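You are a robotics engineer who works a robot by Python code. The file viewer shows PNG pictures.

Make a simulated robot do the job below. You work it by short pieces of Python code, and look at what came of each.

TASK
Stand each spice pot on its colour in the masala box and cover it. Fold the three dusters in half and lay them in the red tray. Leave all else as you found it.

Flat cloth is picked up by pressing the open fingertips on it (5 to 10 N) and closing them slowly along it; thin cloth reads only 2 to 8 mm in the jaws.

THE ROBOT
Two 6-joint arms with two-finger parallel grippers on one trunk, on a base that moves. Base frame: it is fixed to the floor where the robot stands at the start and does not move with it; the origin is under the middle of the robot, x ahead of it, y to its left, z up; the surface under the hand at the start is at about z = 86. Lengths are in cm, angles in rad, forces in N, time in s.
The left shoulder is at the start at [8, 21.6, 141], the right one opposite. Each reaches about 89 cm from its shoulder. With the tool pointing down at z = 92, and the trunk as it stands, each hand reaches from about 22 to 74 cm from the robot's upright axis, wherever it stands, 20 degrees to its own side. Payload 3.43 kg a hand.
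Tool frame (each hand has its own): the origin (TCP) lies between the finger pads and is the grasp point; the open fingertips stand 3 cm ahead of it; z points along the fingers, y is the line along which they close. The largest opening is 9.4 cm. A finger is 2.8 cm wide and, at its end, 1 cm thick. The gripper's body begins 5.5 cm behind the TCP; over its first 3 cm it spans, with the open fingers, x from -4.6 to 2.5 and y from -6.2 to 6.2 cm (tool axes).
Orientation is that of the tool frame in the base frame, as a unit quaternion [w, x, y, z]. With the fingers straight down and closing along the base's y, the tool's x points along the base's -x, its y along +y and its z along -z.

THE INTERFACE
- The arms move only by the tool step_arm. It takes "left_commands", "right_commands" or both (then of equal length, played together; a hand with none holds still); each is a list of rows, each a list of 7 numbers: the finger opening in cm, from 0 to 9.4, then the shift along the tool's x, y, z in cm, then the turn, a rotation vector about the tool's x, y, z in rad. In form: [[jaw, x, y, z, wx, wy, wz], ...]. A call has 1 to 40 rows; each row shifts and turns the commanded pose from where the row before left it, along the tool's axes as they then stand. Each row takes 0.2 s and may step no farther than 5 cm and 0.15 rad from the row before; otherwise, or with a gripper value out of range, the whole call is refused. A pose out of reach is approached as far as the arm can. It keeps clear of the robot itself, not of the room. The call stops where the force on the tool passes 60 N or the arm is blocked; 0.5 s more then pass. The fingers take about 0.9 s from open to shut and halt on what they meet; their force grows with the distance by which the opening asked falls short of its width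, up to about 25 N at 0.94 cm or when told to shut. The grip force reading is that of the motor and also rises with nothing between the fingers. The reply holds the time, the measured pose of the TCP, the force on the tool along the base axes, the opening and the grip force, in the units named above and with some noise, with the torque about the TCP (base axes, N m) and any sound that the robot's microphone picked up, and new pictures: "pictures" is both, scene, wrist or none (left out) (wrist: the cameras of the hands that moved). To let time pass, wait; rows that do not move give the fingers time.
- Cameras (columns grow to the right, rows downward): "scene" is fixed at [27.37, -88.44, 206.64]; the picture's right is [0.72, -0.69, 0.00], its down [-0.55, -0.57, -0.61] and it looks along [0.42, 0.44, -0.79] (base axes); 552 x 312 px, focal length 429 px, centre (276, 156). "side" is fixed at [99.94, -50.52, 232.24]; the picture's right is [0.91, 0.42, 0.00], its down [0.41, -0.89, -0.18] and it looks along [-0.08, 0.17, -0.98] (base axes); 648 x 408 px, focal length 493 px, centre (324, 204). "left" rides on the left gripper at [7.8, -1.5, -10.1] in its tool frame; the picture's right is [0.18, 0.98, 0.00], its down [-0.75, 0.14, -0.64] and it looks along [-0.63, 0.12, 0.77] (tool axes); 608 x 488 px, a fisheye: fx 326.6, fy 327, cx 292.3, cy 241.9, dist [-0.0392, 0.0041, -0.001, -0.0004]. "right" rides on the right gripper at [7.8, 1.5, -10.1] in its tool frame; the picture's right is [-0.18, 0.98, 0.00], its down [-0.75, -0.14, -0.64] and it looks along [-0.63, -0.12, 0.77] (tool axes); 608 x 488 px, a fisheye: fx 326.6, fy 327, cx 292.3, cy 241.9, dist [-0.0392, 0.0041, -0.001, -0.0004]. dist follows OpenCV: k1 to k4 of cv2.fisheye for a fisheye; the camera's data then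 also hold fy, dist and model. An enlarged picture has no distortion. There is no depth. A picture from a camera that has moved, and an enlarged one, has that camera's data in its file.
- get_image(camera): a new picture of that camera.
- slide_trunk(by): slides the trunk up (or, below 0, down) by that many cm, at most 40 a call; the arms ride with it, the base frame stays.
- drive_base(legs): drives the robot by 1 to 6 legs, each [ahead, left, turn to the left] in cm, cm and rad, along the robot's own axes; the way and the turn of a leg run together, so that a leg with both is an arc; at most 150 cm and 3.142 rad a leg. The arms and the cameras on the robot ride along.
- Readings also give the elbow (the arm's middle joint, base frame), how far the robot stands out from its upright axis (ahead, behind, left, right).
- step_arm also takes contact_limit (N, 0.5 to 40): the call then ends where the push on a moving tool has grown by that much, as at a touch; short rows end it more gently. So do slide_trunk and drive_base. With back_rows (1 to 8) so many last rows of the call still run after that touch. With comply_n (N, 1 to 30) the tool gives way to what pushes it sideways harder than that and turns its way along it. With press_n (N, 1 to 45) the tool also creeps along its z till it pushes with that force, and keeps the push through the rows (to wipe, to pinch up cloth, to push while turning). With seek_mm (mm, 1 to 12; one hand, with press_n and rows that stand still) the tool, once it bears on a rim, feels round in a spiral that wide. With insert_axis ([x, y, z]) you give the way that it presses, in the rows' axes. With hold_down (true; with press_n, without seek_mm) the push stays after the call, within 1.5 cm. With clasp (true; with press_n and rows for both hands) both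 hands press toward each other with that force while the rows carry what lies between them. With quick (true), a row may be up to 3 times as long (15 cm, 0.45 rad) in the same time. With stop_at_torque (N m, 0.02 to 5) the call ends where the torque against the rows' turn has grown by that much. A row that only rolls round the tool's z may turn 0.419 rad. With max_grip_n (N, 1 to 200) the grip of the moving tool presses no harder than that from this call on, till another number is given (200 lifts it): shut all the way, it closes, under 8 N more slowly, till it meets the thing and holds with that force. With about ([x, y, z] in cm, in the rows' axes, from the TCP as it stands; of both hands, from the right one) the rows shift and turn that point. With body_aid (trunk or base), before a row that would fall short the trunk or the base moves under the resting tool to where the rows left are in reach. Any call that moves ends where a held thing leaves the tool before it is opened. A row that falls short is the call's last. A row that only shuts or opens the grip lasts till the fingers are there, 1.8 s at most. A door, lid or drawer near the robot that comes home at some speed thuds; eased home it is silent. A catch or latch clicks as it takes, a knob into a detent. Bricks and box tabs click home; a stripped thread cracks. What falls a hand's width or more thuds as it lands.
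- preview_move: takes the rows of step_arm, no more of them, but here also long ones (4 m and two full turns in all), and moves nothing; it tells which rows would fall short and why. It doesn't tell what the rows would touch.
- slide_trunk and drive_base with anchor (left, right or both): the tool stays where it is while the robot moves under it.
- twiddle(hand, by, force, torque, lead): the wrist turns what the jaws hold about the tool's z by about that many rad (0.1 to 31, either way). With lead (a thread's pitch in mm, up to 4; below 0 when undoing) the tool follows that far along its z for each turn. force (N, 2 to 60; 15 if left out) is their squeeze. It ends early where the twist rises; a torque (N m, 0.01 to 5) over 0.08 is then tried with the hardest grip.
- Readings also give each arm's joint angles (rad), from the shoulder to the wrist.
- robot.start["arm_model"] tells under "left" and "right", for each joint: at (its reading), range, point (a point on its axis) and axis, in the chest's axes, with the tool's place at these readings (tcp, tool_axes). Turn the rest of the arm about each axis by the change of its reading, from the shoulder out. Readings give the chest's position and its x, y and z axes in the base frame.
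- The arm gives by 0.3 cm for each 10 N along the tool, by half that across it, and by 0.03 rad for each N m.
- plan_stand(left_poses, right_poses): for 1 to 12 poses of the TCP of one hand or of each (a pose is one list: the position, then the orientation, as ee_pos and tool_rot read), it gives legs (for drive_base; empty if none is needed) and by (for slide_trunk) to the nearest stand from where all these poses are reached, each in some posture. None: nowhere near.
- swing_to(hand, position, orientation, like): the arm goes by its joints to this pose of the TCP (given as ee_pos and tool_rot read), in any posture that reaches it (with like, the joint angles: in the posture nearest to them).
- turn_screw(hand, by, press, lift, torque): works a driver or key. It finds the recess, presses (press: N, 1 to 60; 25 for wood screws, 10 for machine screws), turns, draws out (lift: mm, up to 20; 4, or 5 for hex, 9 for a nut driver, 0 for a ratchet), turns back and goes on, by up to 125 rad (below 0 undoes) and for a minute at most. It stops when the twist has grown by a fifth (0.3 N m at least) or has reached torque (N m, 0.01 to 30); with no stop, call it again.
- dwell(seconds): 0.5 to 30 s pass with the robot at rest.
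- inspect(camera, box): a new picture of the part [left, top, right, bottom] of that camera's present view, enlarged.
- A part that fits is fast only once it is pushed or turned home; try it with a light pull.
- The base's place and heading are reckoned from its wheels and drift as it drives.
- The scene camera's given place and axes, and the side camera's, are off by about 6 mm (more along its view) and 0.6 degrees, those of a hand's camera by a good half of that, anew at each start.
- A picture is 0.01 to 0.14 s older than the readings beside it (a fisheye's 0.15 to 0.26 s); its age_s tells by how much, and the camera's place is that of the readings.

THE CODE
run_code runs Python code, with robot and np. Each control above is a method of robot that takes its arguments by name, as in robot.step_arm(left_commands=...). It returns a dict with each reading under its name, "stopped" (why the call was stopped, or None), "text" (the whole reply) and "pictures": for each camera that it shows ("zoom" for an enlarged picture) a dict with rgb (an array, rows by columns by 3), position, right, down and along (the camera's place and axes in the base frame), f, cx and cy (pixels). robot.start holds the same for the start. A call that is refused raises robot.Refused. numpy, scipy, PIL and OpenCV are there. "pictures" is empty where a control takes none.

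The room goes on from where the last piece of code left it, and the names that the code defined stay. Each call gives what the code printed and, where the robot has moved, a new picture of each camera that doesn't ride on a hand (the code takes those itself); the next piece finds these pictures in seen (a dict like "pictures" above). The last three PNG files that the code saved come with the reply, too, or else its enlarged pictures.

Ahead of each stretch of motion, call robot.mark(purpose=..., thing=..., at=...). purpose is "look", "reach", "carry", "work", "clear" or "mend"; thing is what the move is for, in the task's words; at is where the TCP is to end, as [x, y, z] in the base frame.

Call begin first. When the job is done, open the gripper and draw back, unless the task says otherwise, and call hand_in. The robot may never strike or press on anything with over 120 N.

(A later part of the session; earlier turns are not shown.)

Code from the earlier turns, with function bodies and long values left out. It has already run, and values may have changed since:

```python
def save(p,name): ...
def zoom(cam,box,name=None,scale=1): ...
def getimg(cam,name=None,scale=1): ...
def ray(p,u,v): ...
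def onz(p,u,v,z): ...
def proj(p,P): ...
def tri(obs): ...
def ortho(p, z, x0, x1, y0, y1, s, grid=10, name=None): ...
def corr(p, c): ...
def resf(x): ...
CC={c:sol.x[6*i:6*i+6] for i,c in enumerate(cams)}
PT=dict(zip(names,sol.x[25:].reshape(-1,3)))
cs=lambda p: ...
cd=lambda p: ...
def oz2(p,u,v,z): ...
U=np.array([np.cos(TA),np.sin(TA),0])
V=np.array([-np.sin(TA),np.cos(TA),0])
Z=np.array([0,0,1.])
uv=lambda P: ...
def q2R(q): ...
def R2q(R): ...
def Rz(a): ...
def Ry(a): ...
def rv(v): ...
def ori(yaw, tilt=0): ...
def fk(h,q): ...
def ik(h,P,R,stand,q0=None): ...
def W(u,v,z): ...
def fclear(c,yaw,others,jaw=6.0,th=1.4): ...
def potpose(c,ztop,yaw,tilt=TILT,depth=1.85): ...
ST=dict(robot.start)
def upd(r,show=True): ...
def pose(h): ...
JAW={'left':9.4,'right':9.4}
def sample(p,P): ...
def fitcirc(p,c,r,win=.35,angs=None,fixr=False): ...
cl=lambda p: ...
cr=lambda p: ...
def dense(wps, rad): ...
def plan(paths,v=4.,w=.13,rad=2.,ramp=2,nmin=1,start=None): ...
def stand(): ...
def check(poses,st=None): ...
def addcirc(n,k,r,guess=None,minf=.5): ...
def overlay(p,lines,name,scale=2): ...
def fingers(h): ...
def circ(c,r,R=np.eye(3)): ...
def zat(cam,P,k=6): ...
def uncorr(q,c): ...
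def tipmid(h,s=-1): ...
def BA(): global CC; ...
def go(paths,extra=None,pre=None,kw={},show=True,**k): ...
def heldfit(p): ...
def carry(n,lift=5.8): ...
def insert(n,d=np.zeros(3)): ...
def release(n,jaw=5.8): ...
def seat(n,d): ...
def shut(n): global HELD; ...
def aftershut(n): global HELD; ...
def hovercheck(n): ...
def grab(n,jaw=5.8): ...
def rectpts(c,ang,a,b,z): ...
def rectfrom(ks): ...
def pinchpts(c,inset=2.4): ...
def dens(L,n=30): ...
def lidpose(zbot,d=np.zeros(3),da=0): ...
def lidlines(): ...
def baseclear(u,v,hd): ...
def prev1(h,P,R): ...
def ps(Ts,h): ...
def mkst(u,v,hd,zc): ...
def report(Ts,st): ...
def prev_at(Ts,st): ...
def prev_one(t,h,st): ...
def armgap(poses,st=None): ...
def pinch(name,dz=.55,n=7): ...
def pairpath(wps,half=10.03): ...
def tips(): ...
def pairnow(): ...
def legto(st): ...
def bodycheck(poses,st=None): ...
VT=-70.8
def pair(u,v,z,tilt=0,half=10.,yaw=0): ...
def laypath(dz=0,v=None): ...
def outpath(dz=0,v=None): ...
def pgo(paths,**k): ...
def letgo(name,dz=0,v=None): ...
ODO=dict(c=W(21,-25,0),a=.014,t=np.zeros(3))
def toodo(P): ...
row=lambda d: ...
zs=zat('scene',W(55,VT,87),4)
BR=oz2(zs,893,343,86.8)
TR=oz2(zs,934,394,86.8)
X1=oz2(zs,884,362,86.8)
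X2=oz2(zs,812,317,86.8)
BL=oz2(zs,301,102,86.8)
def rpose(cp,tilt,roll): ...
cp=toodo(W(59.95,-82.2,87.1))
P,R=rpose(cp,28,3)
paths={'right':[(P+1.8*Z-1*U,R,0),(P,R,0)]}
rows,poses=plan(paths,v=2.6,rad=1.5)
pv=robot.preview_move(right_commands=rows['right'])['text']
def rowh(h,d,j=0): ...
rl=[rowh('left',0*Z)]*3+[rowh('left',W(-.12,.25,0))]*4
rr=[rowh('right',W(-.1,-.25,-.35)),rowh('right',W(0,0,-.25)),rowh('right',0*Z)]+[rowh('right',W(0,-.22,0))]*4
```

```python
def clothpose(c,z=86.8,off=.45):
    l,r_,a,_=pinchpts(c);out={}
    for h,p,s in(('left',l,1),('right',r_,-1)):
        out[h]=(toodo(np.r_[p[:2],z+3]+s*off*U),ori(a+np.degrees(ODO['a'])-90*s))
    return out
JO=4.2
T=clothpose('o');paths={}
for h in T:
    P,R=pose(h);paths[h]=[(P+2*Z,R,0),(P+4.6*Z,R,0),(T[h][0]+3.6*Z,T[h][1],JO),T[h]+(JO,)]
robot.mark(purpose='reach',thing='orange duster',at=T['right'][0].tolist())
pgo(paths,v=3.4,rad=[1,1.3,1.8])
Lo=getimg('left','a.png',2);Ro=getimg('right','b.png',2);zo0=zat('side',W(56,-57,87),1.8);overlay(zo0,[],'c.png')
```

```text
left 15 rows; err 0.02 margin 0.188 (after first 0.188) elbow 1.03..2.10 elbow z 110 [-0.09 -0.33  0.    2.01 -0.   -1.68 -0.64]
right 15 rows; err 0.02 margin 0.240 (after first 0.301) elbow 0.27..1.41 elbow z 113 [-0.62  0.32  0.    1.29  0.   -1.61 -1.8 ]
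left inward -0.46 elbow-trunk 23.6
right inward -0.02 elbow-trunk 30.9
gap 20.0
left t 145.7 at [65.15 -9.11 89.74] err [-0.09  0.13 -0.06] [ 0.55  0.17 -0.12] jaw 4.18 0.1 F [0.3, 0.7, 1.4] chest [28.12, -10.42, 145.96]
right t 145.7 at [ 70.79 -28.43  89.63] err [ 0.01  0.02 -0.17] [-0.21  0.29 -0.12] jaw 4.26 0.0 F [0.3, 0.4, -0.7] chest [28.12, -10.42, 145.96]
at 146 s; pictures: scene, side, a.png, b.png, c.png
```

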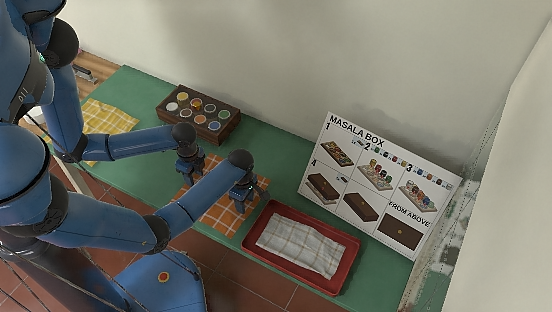

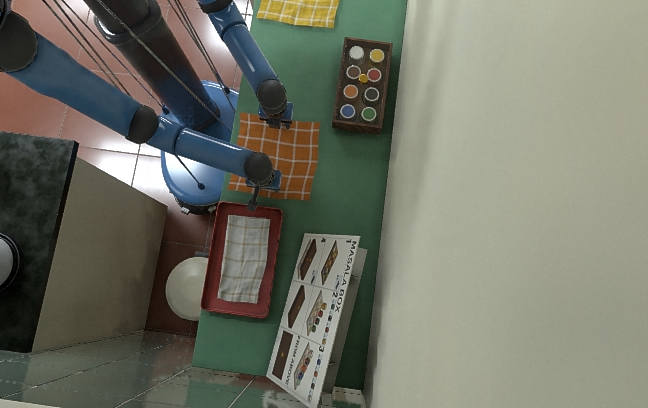

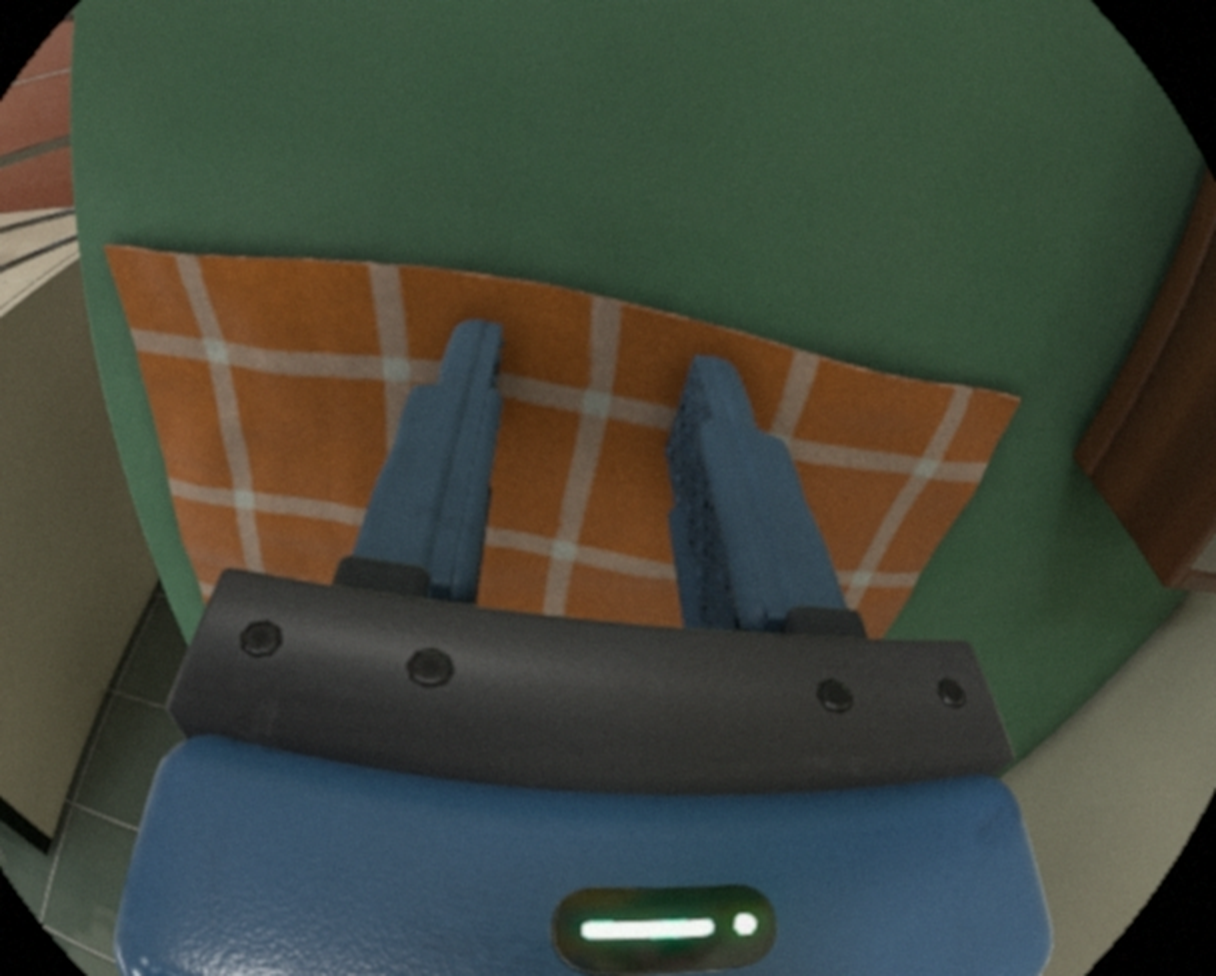

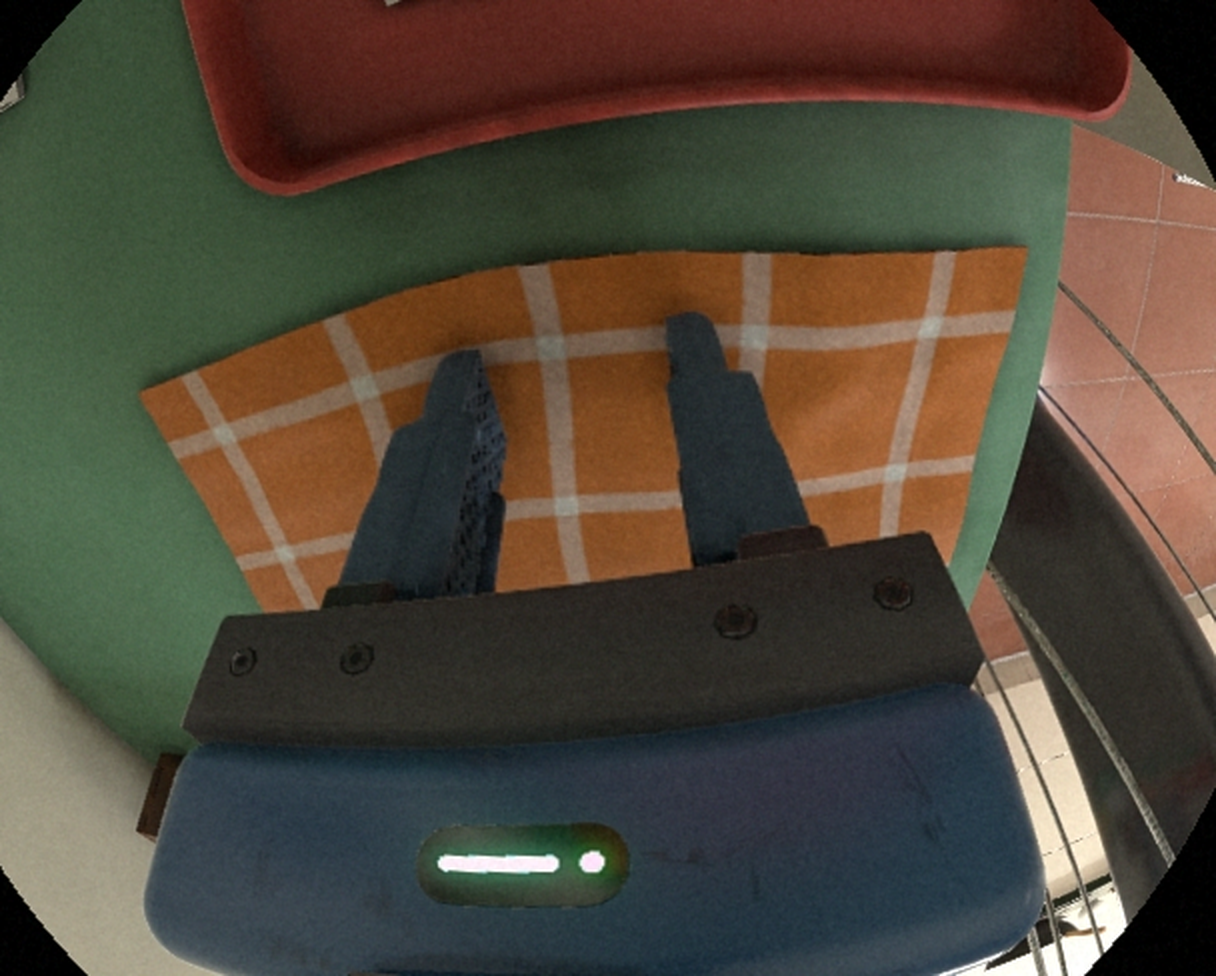

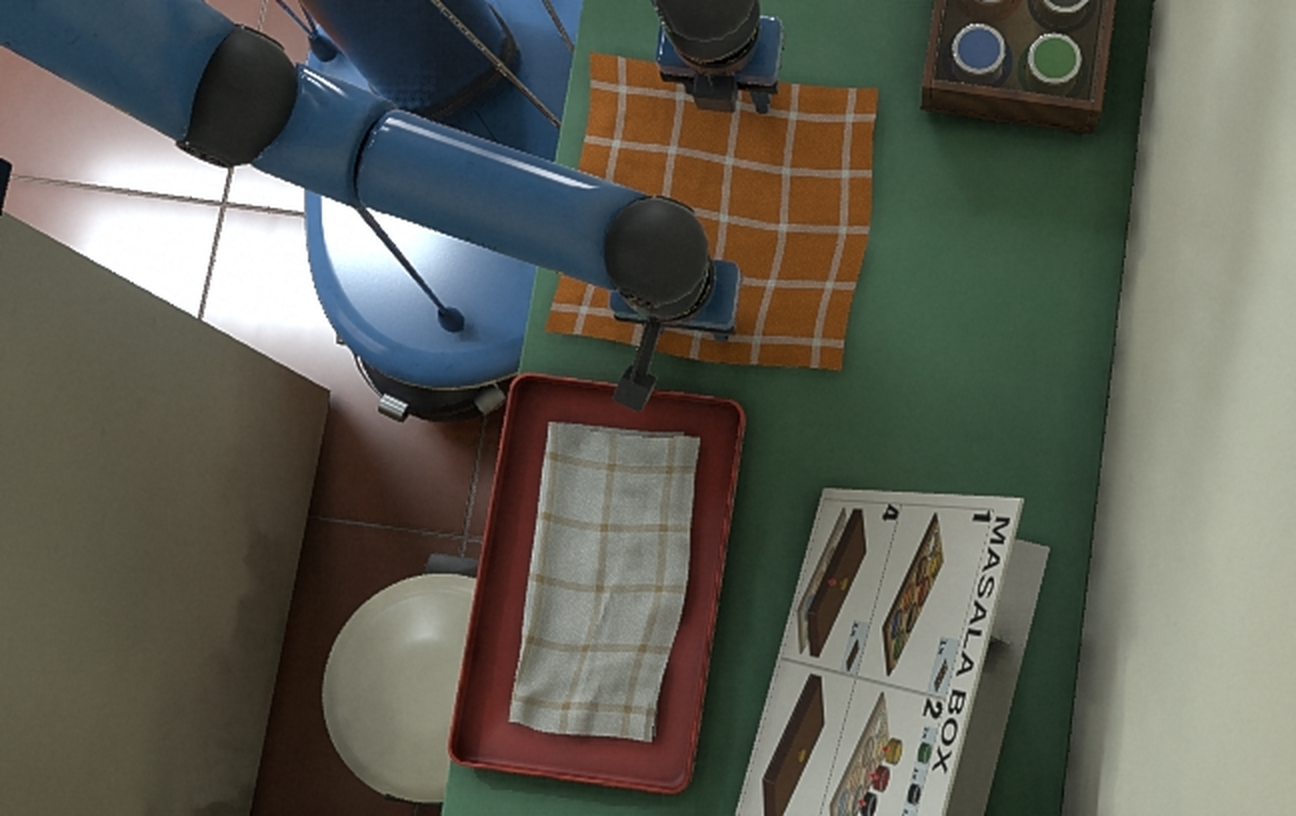

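```python
def intool(h,im,w,z=86.4):
    P,R=pose(h);return (R.T@(oz2(corr(im,CC[h]),*w,z)-P))[:2]
print('L',[intool('left',Lo,w) for w in[(106,245),(597,404),(1020,398)]]);print('R',[intool('right',Ro,w) for w in[(139,393),(551,347),(1027,247)]])
def pinch(name,dz=.45,n=7,sh={'left':(0,0),'right':(0,0)}):
    robot.mark(purpose='work',thing=name+' duster',at=(pose('right')[0]-dz*Z).tolist())
    rows={h:[[JO,sh[h][0],sh[h][1],dz*.2,0,0,0],[JO,0,0,dz*.8,0,0,0]]+[[JO,0,0,0,0,0,0]]*3+[[j,0,0,0,0,0,0] for j in(3.2,2.2,1.3,0)] for h in sh}
    r=upd(robot.step_arm(left_commands=rows['left'],right_commands=rows['right'],press_n=n));JAW.update(left=0,right=0)
    return r
```

```text
L [array([  2.53, -12.89]), array([-0.61,  0.32]), array([ 2.13, 12.19])]
R [array([  2.34, -12.69]), array([ 0.73, -0.47]), array([ 2.07, 12.17])]
at 146 s; pictures: none, as the robot has not moved
```

```python
pinch('orange')
Lo=getimg('left','a.png',2);Ro=getimg('right','b.png',2);zo1=zat('side',W(59,-39,87),3.4);overlay(zo1,[circ(PT['o'+k],.15) for k in('NL','FL','FR','NR')],'c.png')
```

```text
time_s: 154.0 | left_ee_pos: [65.09, -9.15, 89.16] | left_wrist_force: [2.3, 0.4, 5.6] | left_mean force: [1.61, 0.57, 6.65] | left_torque: [-0.23, 0.43, 0.17] | left_grip_width: 0.25 | left_gripper_force: 25.1 | left_joint angles: [-0.087, -0.332, 0.0, 1.991, -0.002, -1.665, -0.639] | right_ee_pos: [70.93, -28.39, 89.16] | right_wrist_force: [-0.2, 2.3, 7.1] | right_mean force: [-0.4, 1.5, 7.22] | right_torque: [-0.06, -0.13, -0.04] | right_grip_width: 0.29 | right_gripper_force: 10.1 | right_joint angles: [-0.621, 0.328, 0.0, 1.258, 0.0, -1.588, -1.798] | left joints allow a turn about the tool's z of: [2.269, -3.491] | right joints allow a turn about the tool's z of: [4.712, -1.222] | trunk travel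 left (down, up): [-79.1, 4.9] | robot x, y, heading: [28.06, -10.21, -0.523] | chest position: [27.99, -10.39, 145.97]
at 154 s; pictures: scene, side, a.png, b.png, c.png
```

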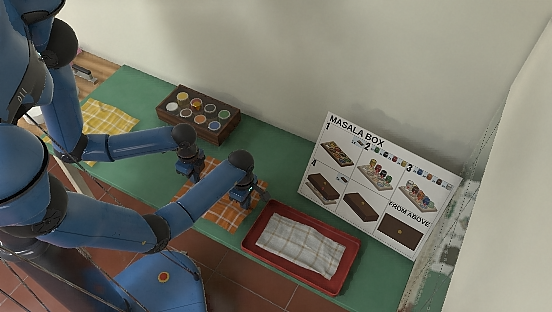

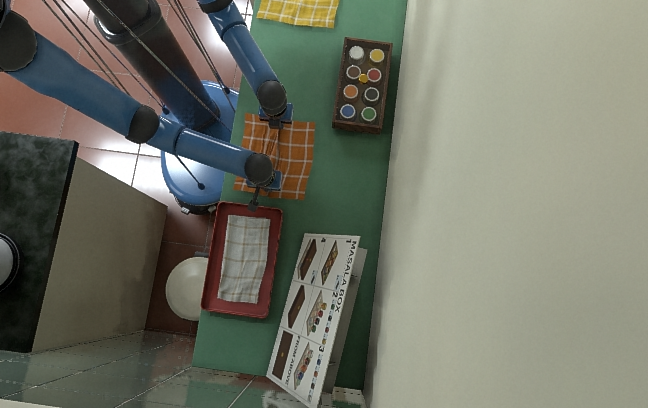

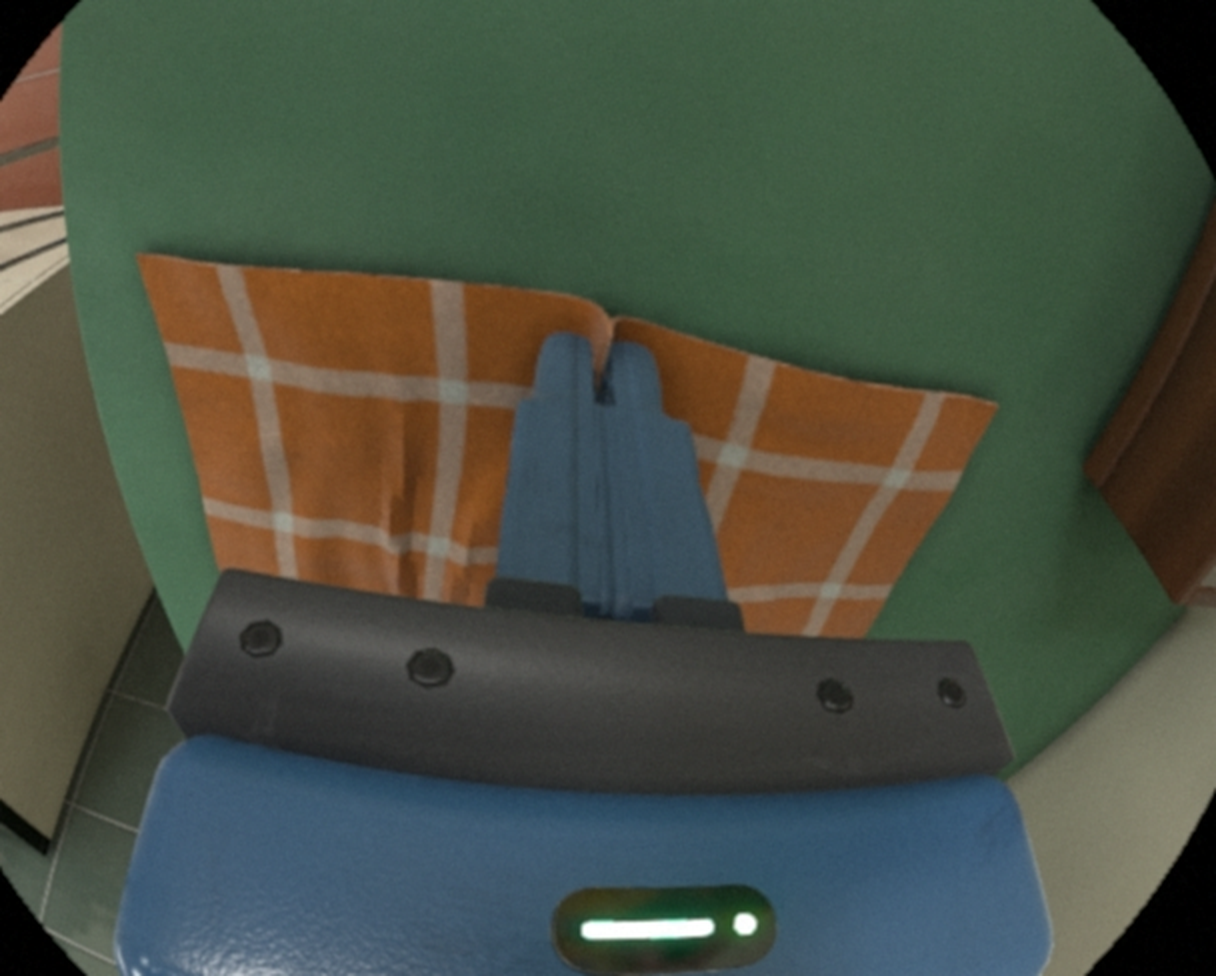

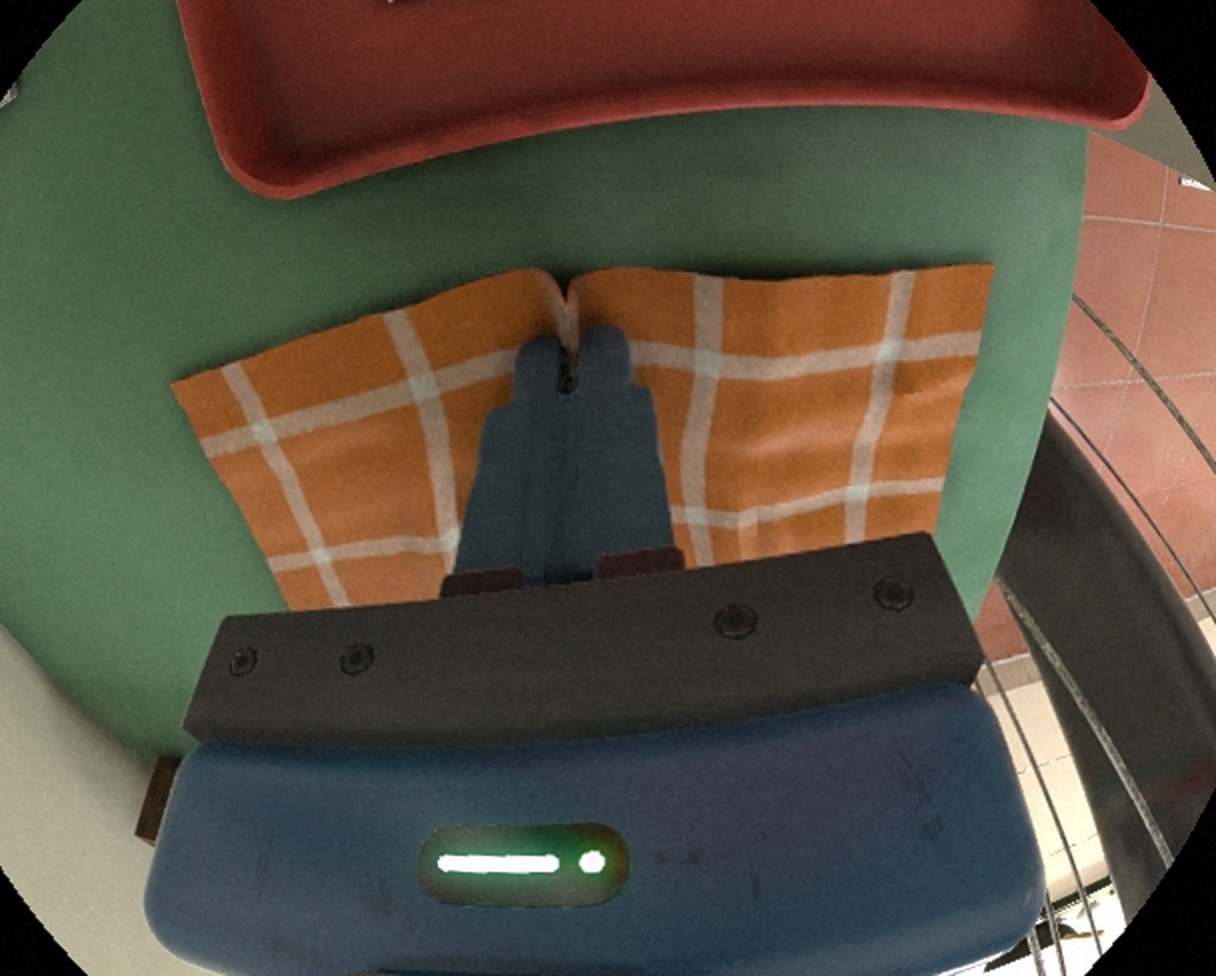

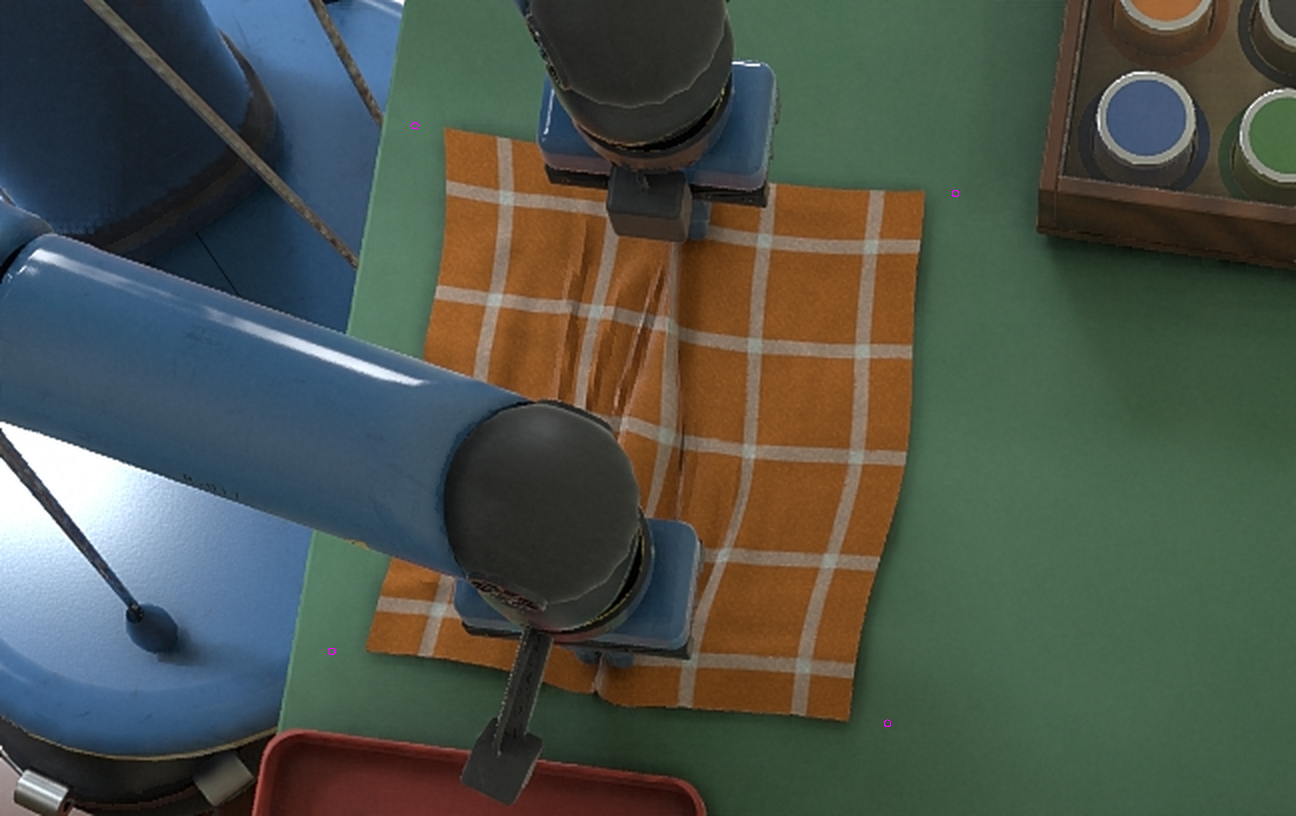

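```python
print('L',[intool('left',Lo,w) for w in[(138,254),(998,405)]]);print('R',[intool('right',Ro,w) for w in[(171,384),(993,263)]])
pn=pairnow();print(pn);HF=pn[5]
p=pairpath([(pn[0]+.6,pn[1]-.8,101.8,(16,22,0),0,0)],HF)
robot.mark(purpose='work',thing='orange duster',at=p['right'][-1][0].tolist())
r=pgo(p,v=2.2,w=.08)
assert not r['stopped'] and min(ST['left_grip_width'],ST['right_grip_width'])>.12
getimg('left','a.png',2);getimg('right','b.png',2)
```

```text
L [array([  2.49, -11.33]), array([ 2.01, 10.89])]
R [array([  2.46, -10.89]), array([ 1.88, 10.7 ])]
[ 59.08 -38.55  86.16   0.23  -0.82  10.06]
left 10 rows; err 0.01 margin -0.006 (after first -0.006) elbow 1.99..2.45 elbow z 110 [-0.33 -0.31  0.    2.45 -0.28 -2.01 -0.54]
right 10 rows; err 0.01 margin 0.286 (after first 0.286) elbow 1.25..1.92 elbow z 111 [-0.56  0.18  0.    1.92  0.1  -1.72 -1.81]
left inward -0.33 elbow-trunk 23.6
Traceback (most recent call last):
  File "code60", line 6, in <module>
    r=pgo(p,v=2.2,w=.08)
  File "code48", line 18, in pgo
    rows,poses=plan(paths,**{a:b for a,b in k.items() if a not in('pre','extra','kw')});check(poses);bodycheck(poses);g=armgap(poses).min();print('gap',g);assert g>=14
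                                                                                                     ~~~~~~~~~^^^^^^^
  File "code47", line 9, in bodycheck
    assert o[:,0].min()>-1.01 and o[:,1].min()>21.6 and o[:,2].max()<.1 and o[1:,3].min()>0
           ^^^^^^^^^^^^^^^^^^^^^^^^^^^^^^^^^^^^^^^^^^^^^^^^^^^^^^^^^^^^^^^^^^^^^^^^^^^^^^^^
AssertionError
at 154 s; pictures: none, as the robot has not moved
```

```python
p=pairpath([(pn[0]+.8,pn[1]-1.5,101.8,(19,23,4),0,0)],HF)
robot.mark(purpose='work',thing='orange duster',at=p['right'][-1][0].tolist())
r=pgo(p,v=2.2,w=.08)
assert not r['stopped'] and min(ST['left_grip_width'],ST['right_grip_width'])>.12
VT=-70.5
def laypath(dz=0,v=None,du=.6):
    v=VT if v is None else v
    return [(66.3+du*.5,v,101.8,(17,29,4),.8,0),(66.3+du*.5,v,98.5,(17,29,4),.8,0),(61+du,v,96.2,(21,33,5),.8,0),(56+du,v,92.7+dz*.5,(25,38,6),.8,0),(52.5+du,v,89.6+dz,(28,41,7),.8,0),(49.7+du,v,88.3+dz,(29,42,7),.8,0)]
def outpath(dz=0,v=None,du=.6):
    v=VT if v is None else v
    return [(48.2+du,v,90.6+dz,(27,41,7),.8,2.2)]
robot.mark(purpose='carry',thing='orange duster',at=pairpath(laypath(.8),HF)['right'][-1][0].tolist())
r=pgo(pairpath(laypath(.8)[:2],HF),v=2.8,w=.1,ramp=3,rad=1.5)
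getimg('left','a.png',2);getimg('right','b.png',2);overlay(zat('side',W(60,VT,92),3),[],'c.png')
```

```text
left 10 rows; err 0.01 margin 0.098 (after first 0.098) elbow 1.99..2.47 elbow z 110 [-0.36 -0.35  0.    2.47 -0.3  -1.91 -0.52]
right 10 rows; err 0.01 margin 0.306 (after first 0.306) elbow 1.25..1.91 elbow z 111 [-0.54  0.17  0.    1.91  0.11 -1.7  -1.82]
left inward -0.36 elbow-trunk 23.6
right inward 0.54 elbow-trunk 29.5
gap 20.0
left t 156.3 at [ 65.22 -10.51 104.38] err [ 0.05 -0.04 -0.25] [-0.04  0.32  0.04] jaw 0.25 24.9 F [1.4, -2.1, 0.2] chest [28.13, -10.44, 145.97]
right t 156.3 at [ 71.08 -29.95 104.21] err [-0.08 -0.06 -0.35] [-0.17  0.18  0.13] jaw 0.25 10.1 F [-0.4, 1.0, -1.0] chest [28.13, -10.44, 145.97]
left 16 rows; err 0.01 margin 0.045 (after first 0.045) elbow 1.39..2.46 elbow z 110 [-0.45  0.47  0.    1.39 -0.27 -1.7  -0.34]
right 16 rows; err 0.01 margin 0.311 (after first 0.315) elbow 0.83..1.91 elbow z 111 [-0.05  0.76  0.    0.83  0.37 -1.24 -2.42]
left inward -0.45 elbow-trunk 25.9
right inward 0.05 elbow-trunk 29.4
gap 19.0
left t 160.1 at [ 80.87 -37.45 101.34] err [ 0.08  0.01 -0.02] [-0.   -0.25  0.05] jaw 0.25 25.2 F [2.1, -0.8, 1.8] chest [28.15, -10.46, 145.97]
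right t 160.1 at [ 86.59 -56.99 101.03] err [-0.1  -0.08 -0.09] [ 0.26 -0.06 -0.29] jaw 0.25 9.8 F [0.1, 2.0, 0.6] chest [28.15, -10.46, 145.97]
at 161 s; pictures: scene, side, a.png, b.png, c.png
```

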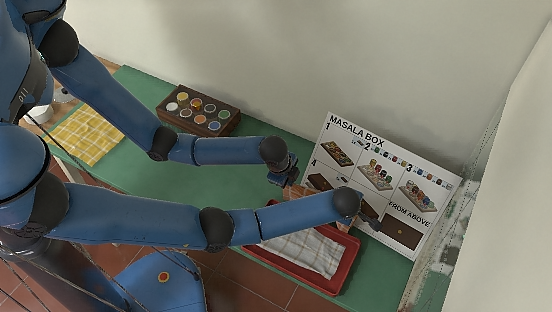

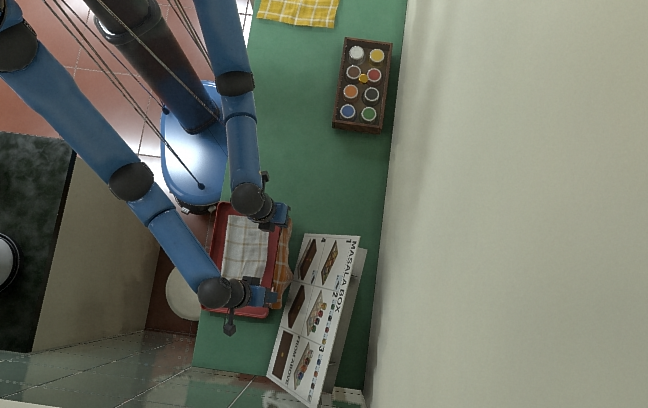

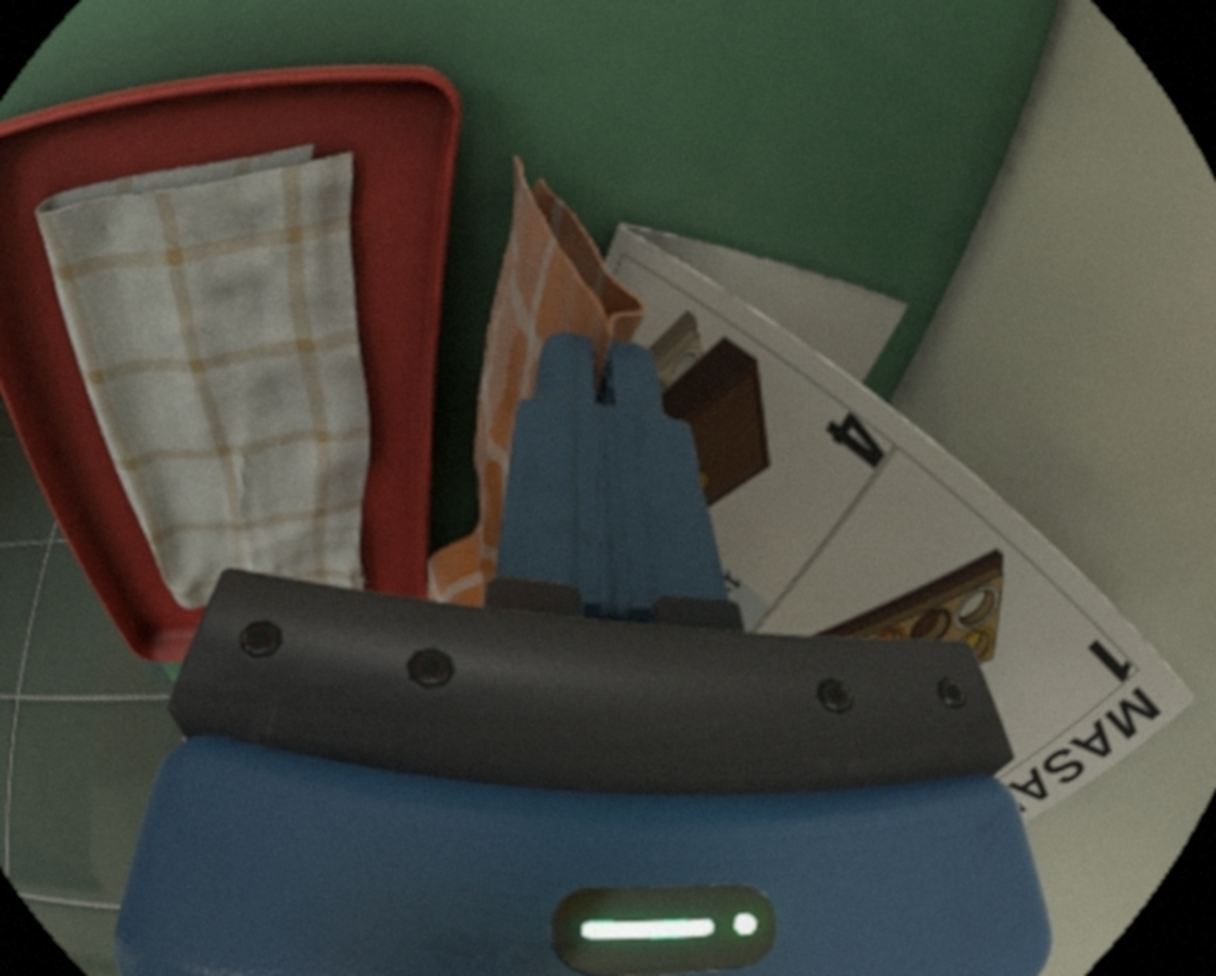

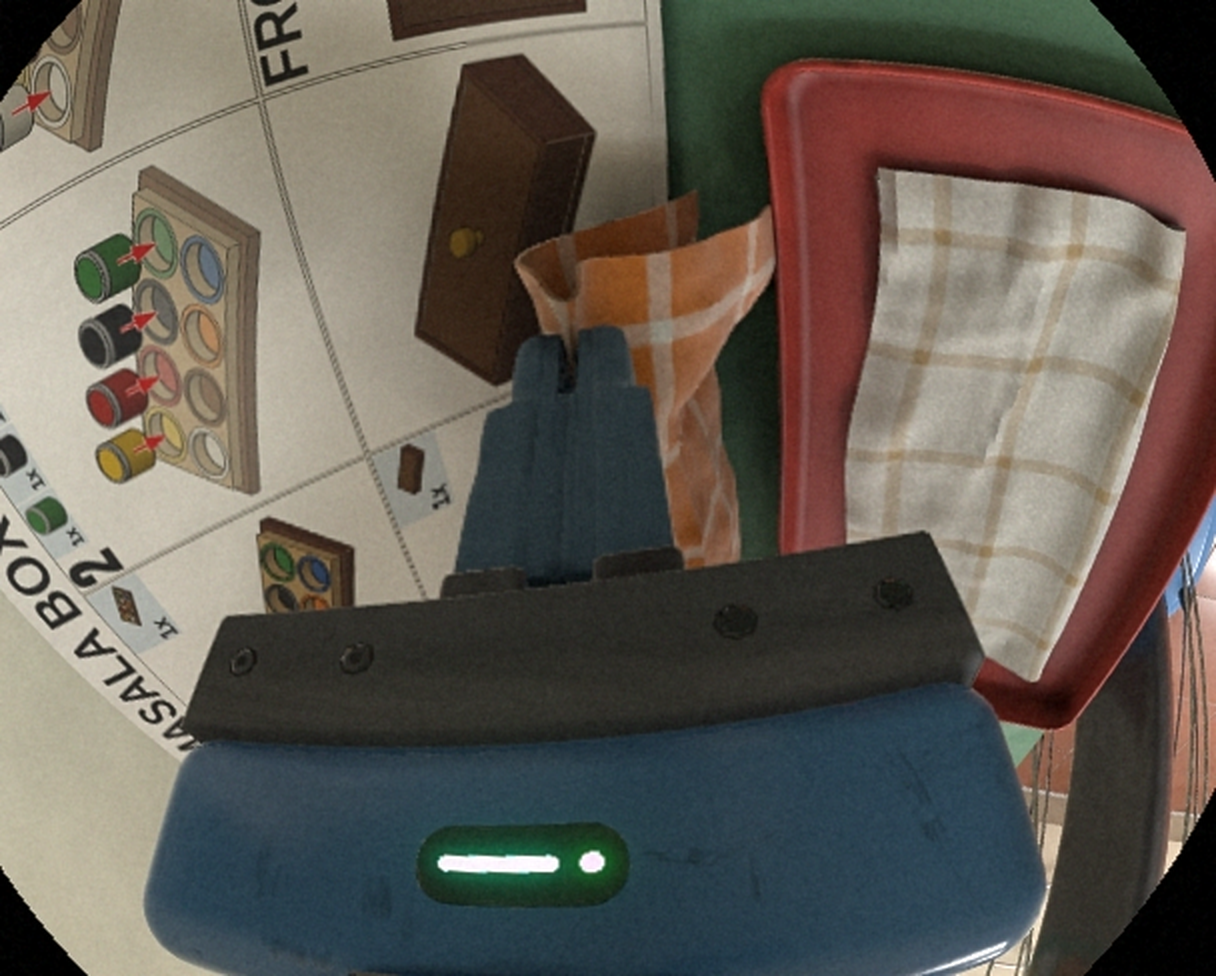

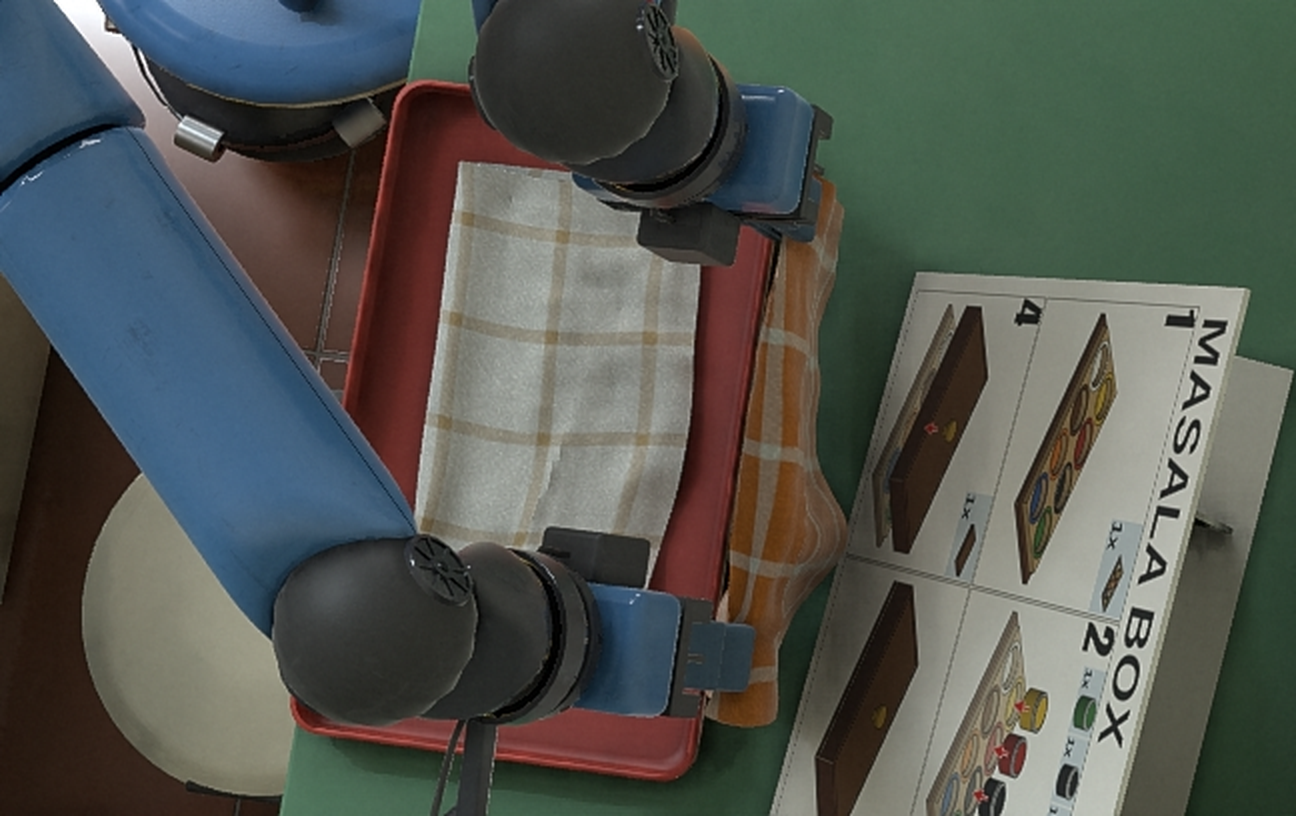

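```python
def laypath(dz=0,v=None,du=.65,yaw=.8):
    v=VT if v is None else v
    return [(66+du,v,101.8,(17,29,4),yaw,0),(66+du,v,98.5,(17,29,4),yaw,0),(60.5+du,v,96.4,(21,33,5),yaw,0),(56.5+du,v,94.6,(24,37,6),yaw,0),(54+du,v,92.8+dz*.5,(27,40,7),yaw,0),(52.2+du,v,90.6+dz,(29,42,7),yaw,0),(50.9+du,v,89.0+dz,(30,42,7),yaw,0)]
def outpath(dz=0,v=None,du=.65,yaw=.8):
    v=VT if v is None else v
    return [(49.3+du,v,91.4+dz,(28,41,7),yaw,2.2)]
r=pgo(pairpath(laypath()[2:],HF),v=1.5,w=.08,ramp=2,rad=2)
getimg('left','a.png',2);getimg('right','b.png',2);overlay(zat('side',W(55,VT,88),3.4),[],'c.png')
```

```text
left 15 rows; err 0.02 margin 0.306 (after first 0.309) elbow 1.18..1.42 elbow z 113 [-0.85  0.37  0.    1.18 -0.53 -1.49  0.12]
right 15 rows; err 0.01 margin 0.163 (after first 0.163) elbow 0.83..1.17 elbow z 114 [ 0.24  0.37  0.    1.1   0.7  -1.17 -2.84]
left inward -0.85 elbow-trunk 28.4
right inward -0.24 elbow-trunk 40.9
gap 14.0
left t 164.1 at [ 65.79 -42.05  91.56] err [-0.03  0.03 -0.02] [-0.14  0.08  0.03] jaw 0.25 25.0 F [3.6, -2.4, 1.2] chest [28.14, -10.45, 145.96]
right t 164.1 at [ 71.84 -61.68  91.19] err [ 0.01 -0.02 -0.04] [-0.1   0.18  0.3 ] jaw 0.25 9.8 F [0.0, 3.2, 0.2] chest [28.14, -10.45, 145.96]
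at 164 s; pictures: scene, side, a.png, b.png, c.png
```

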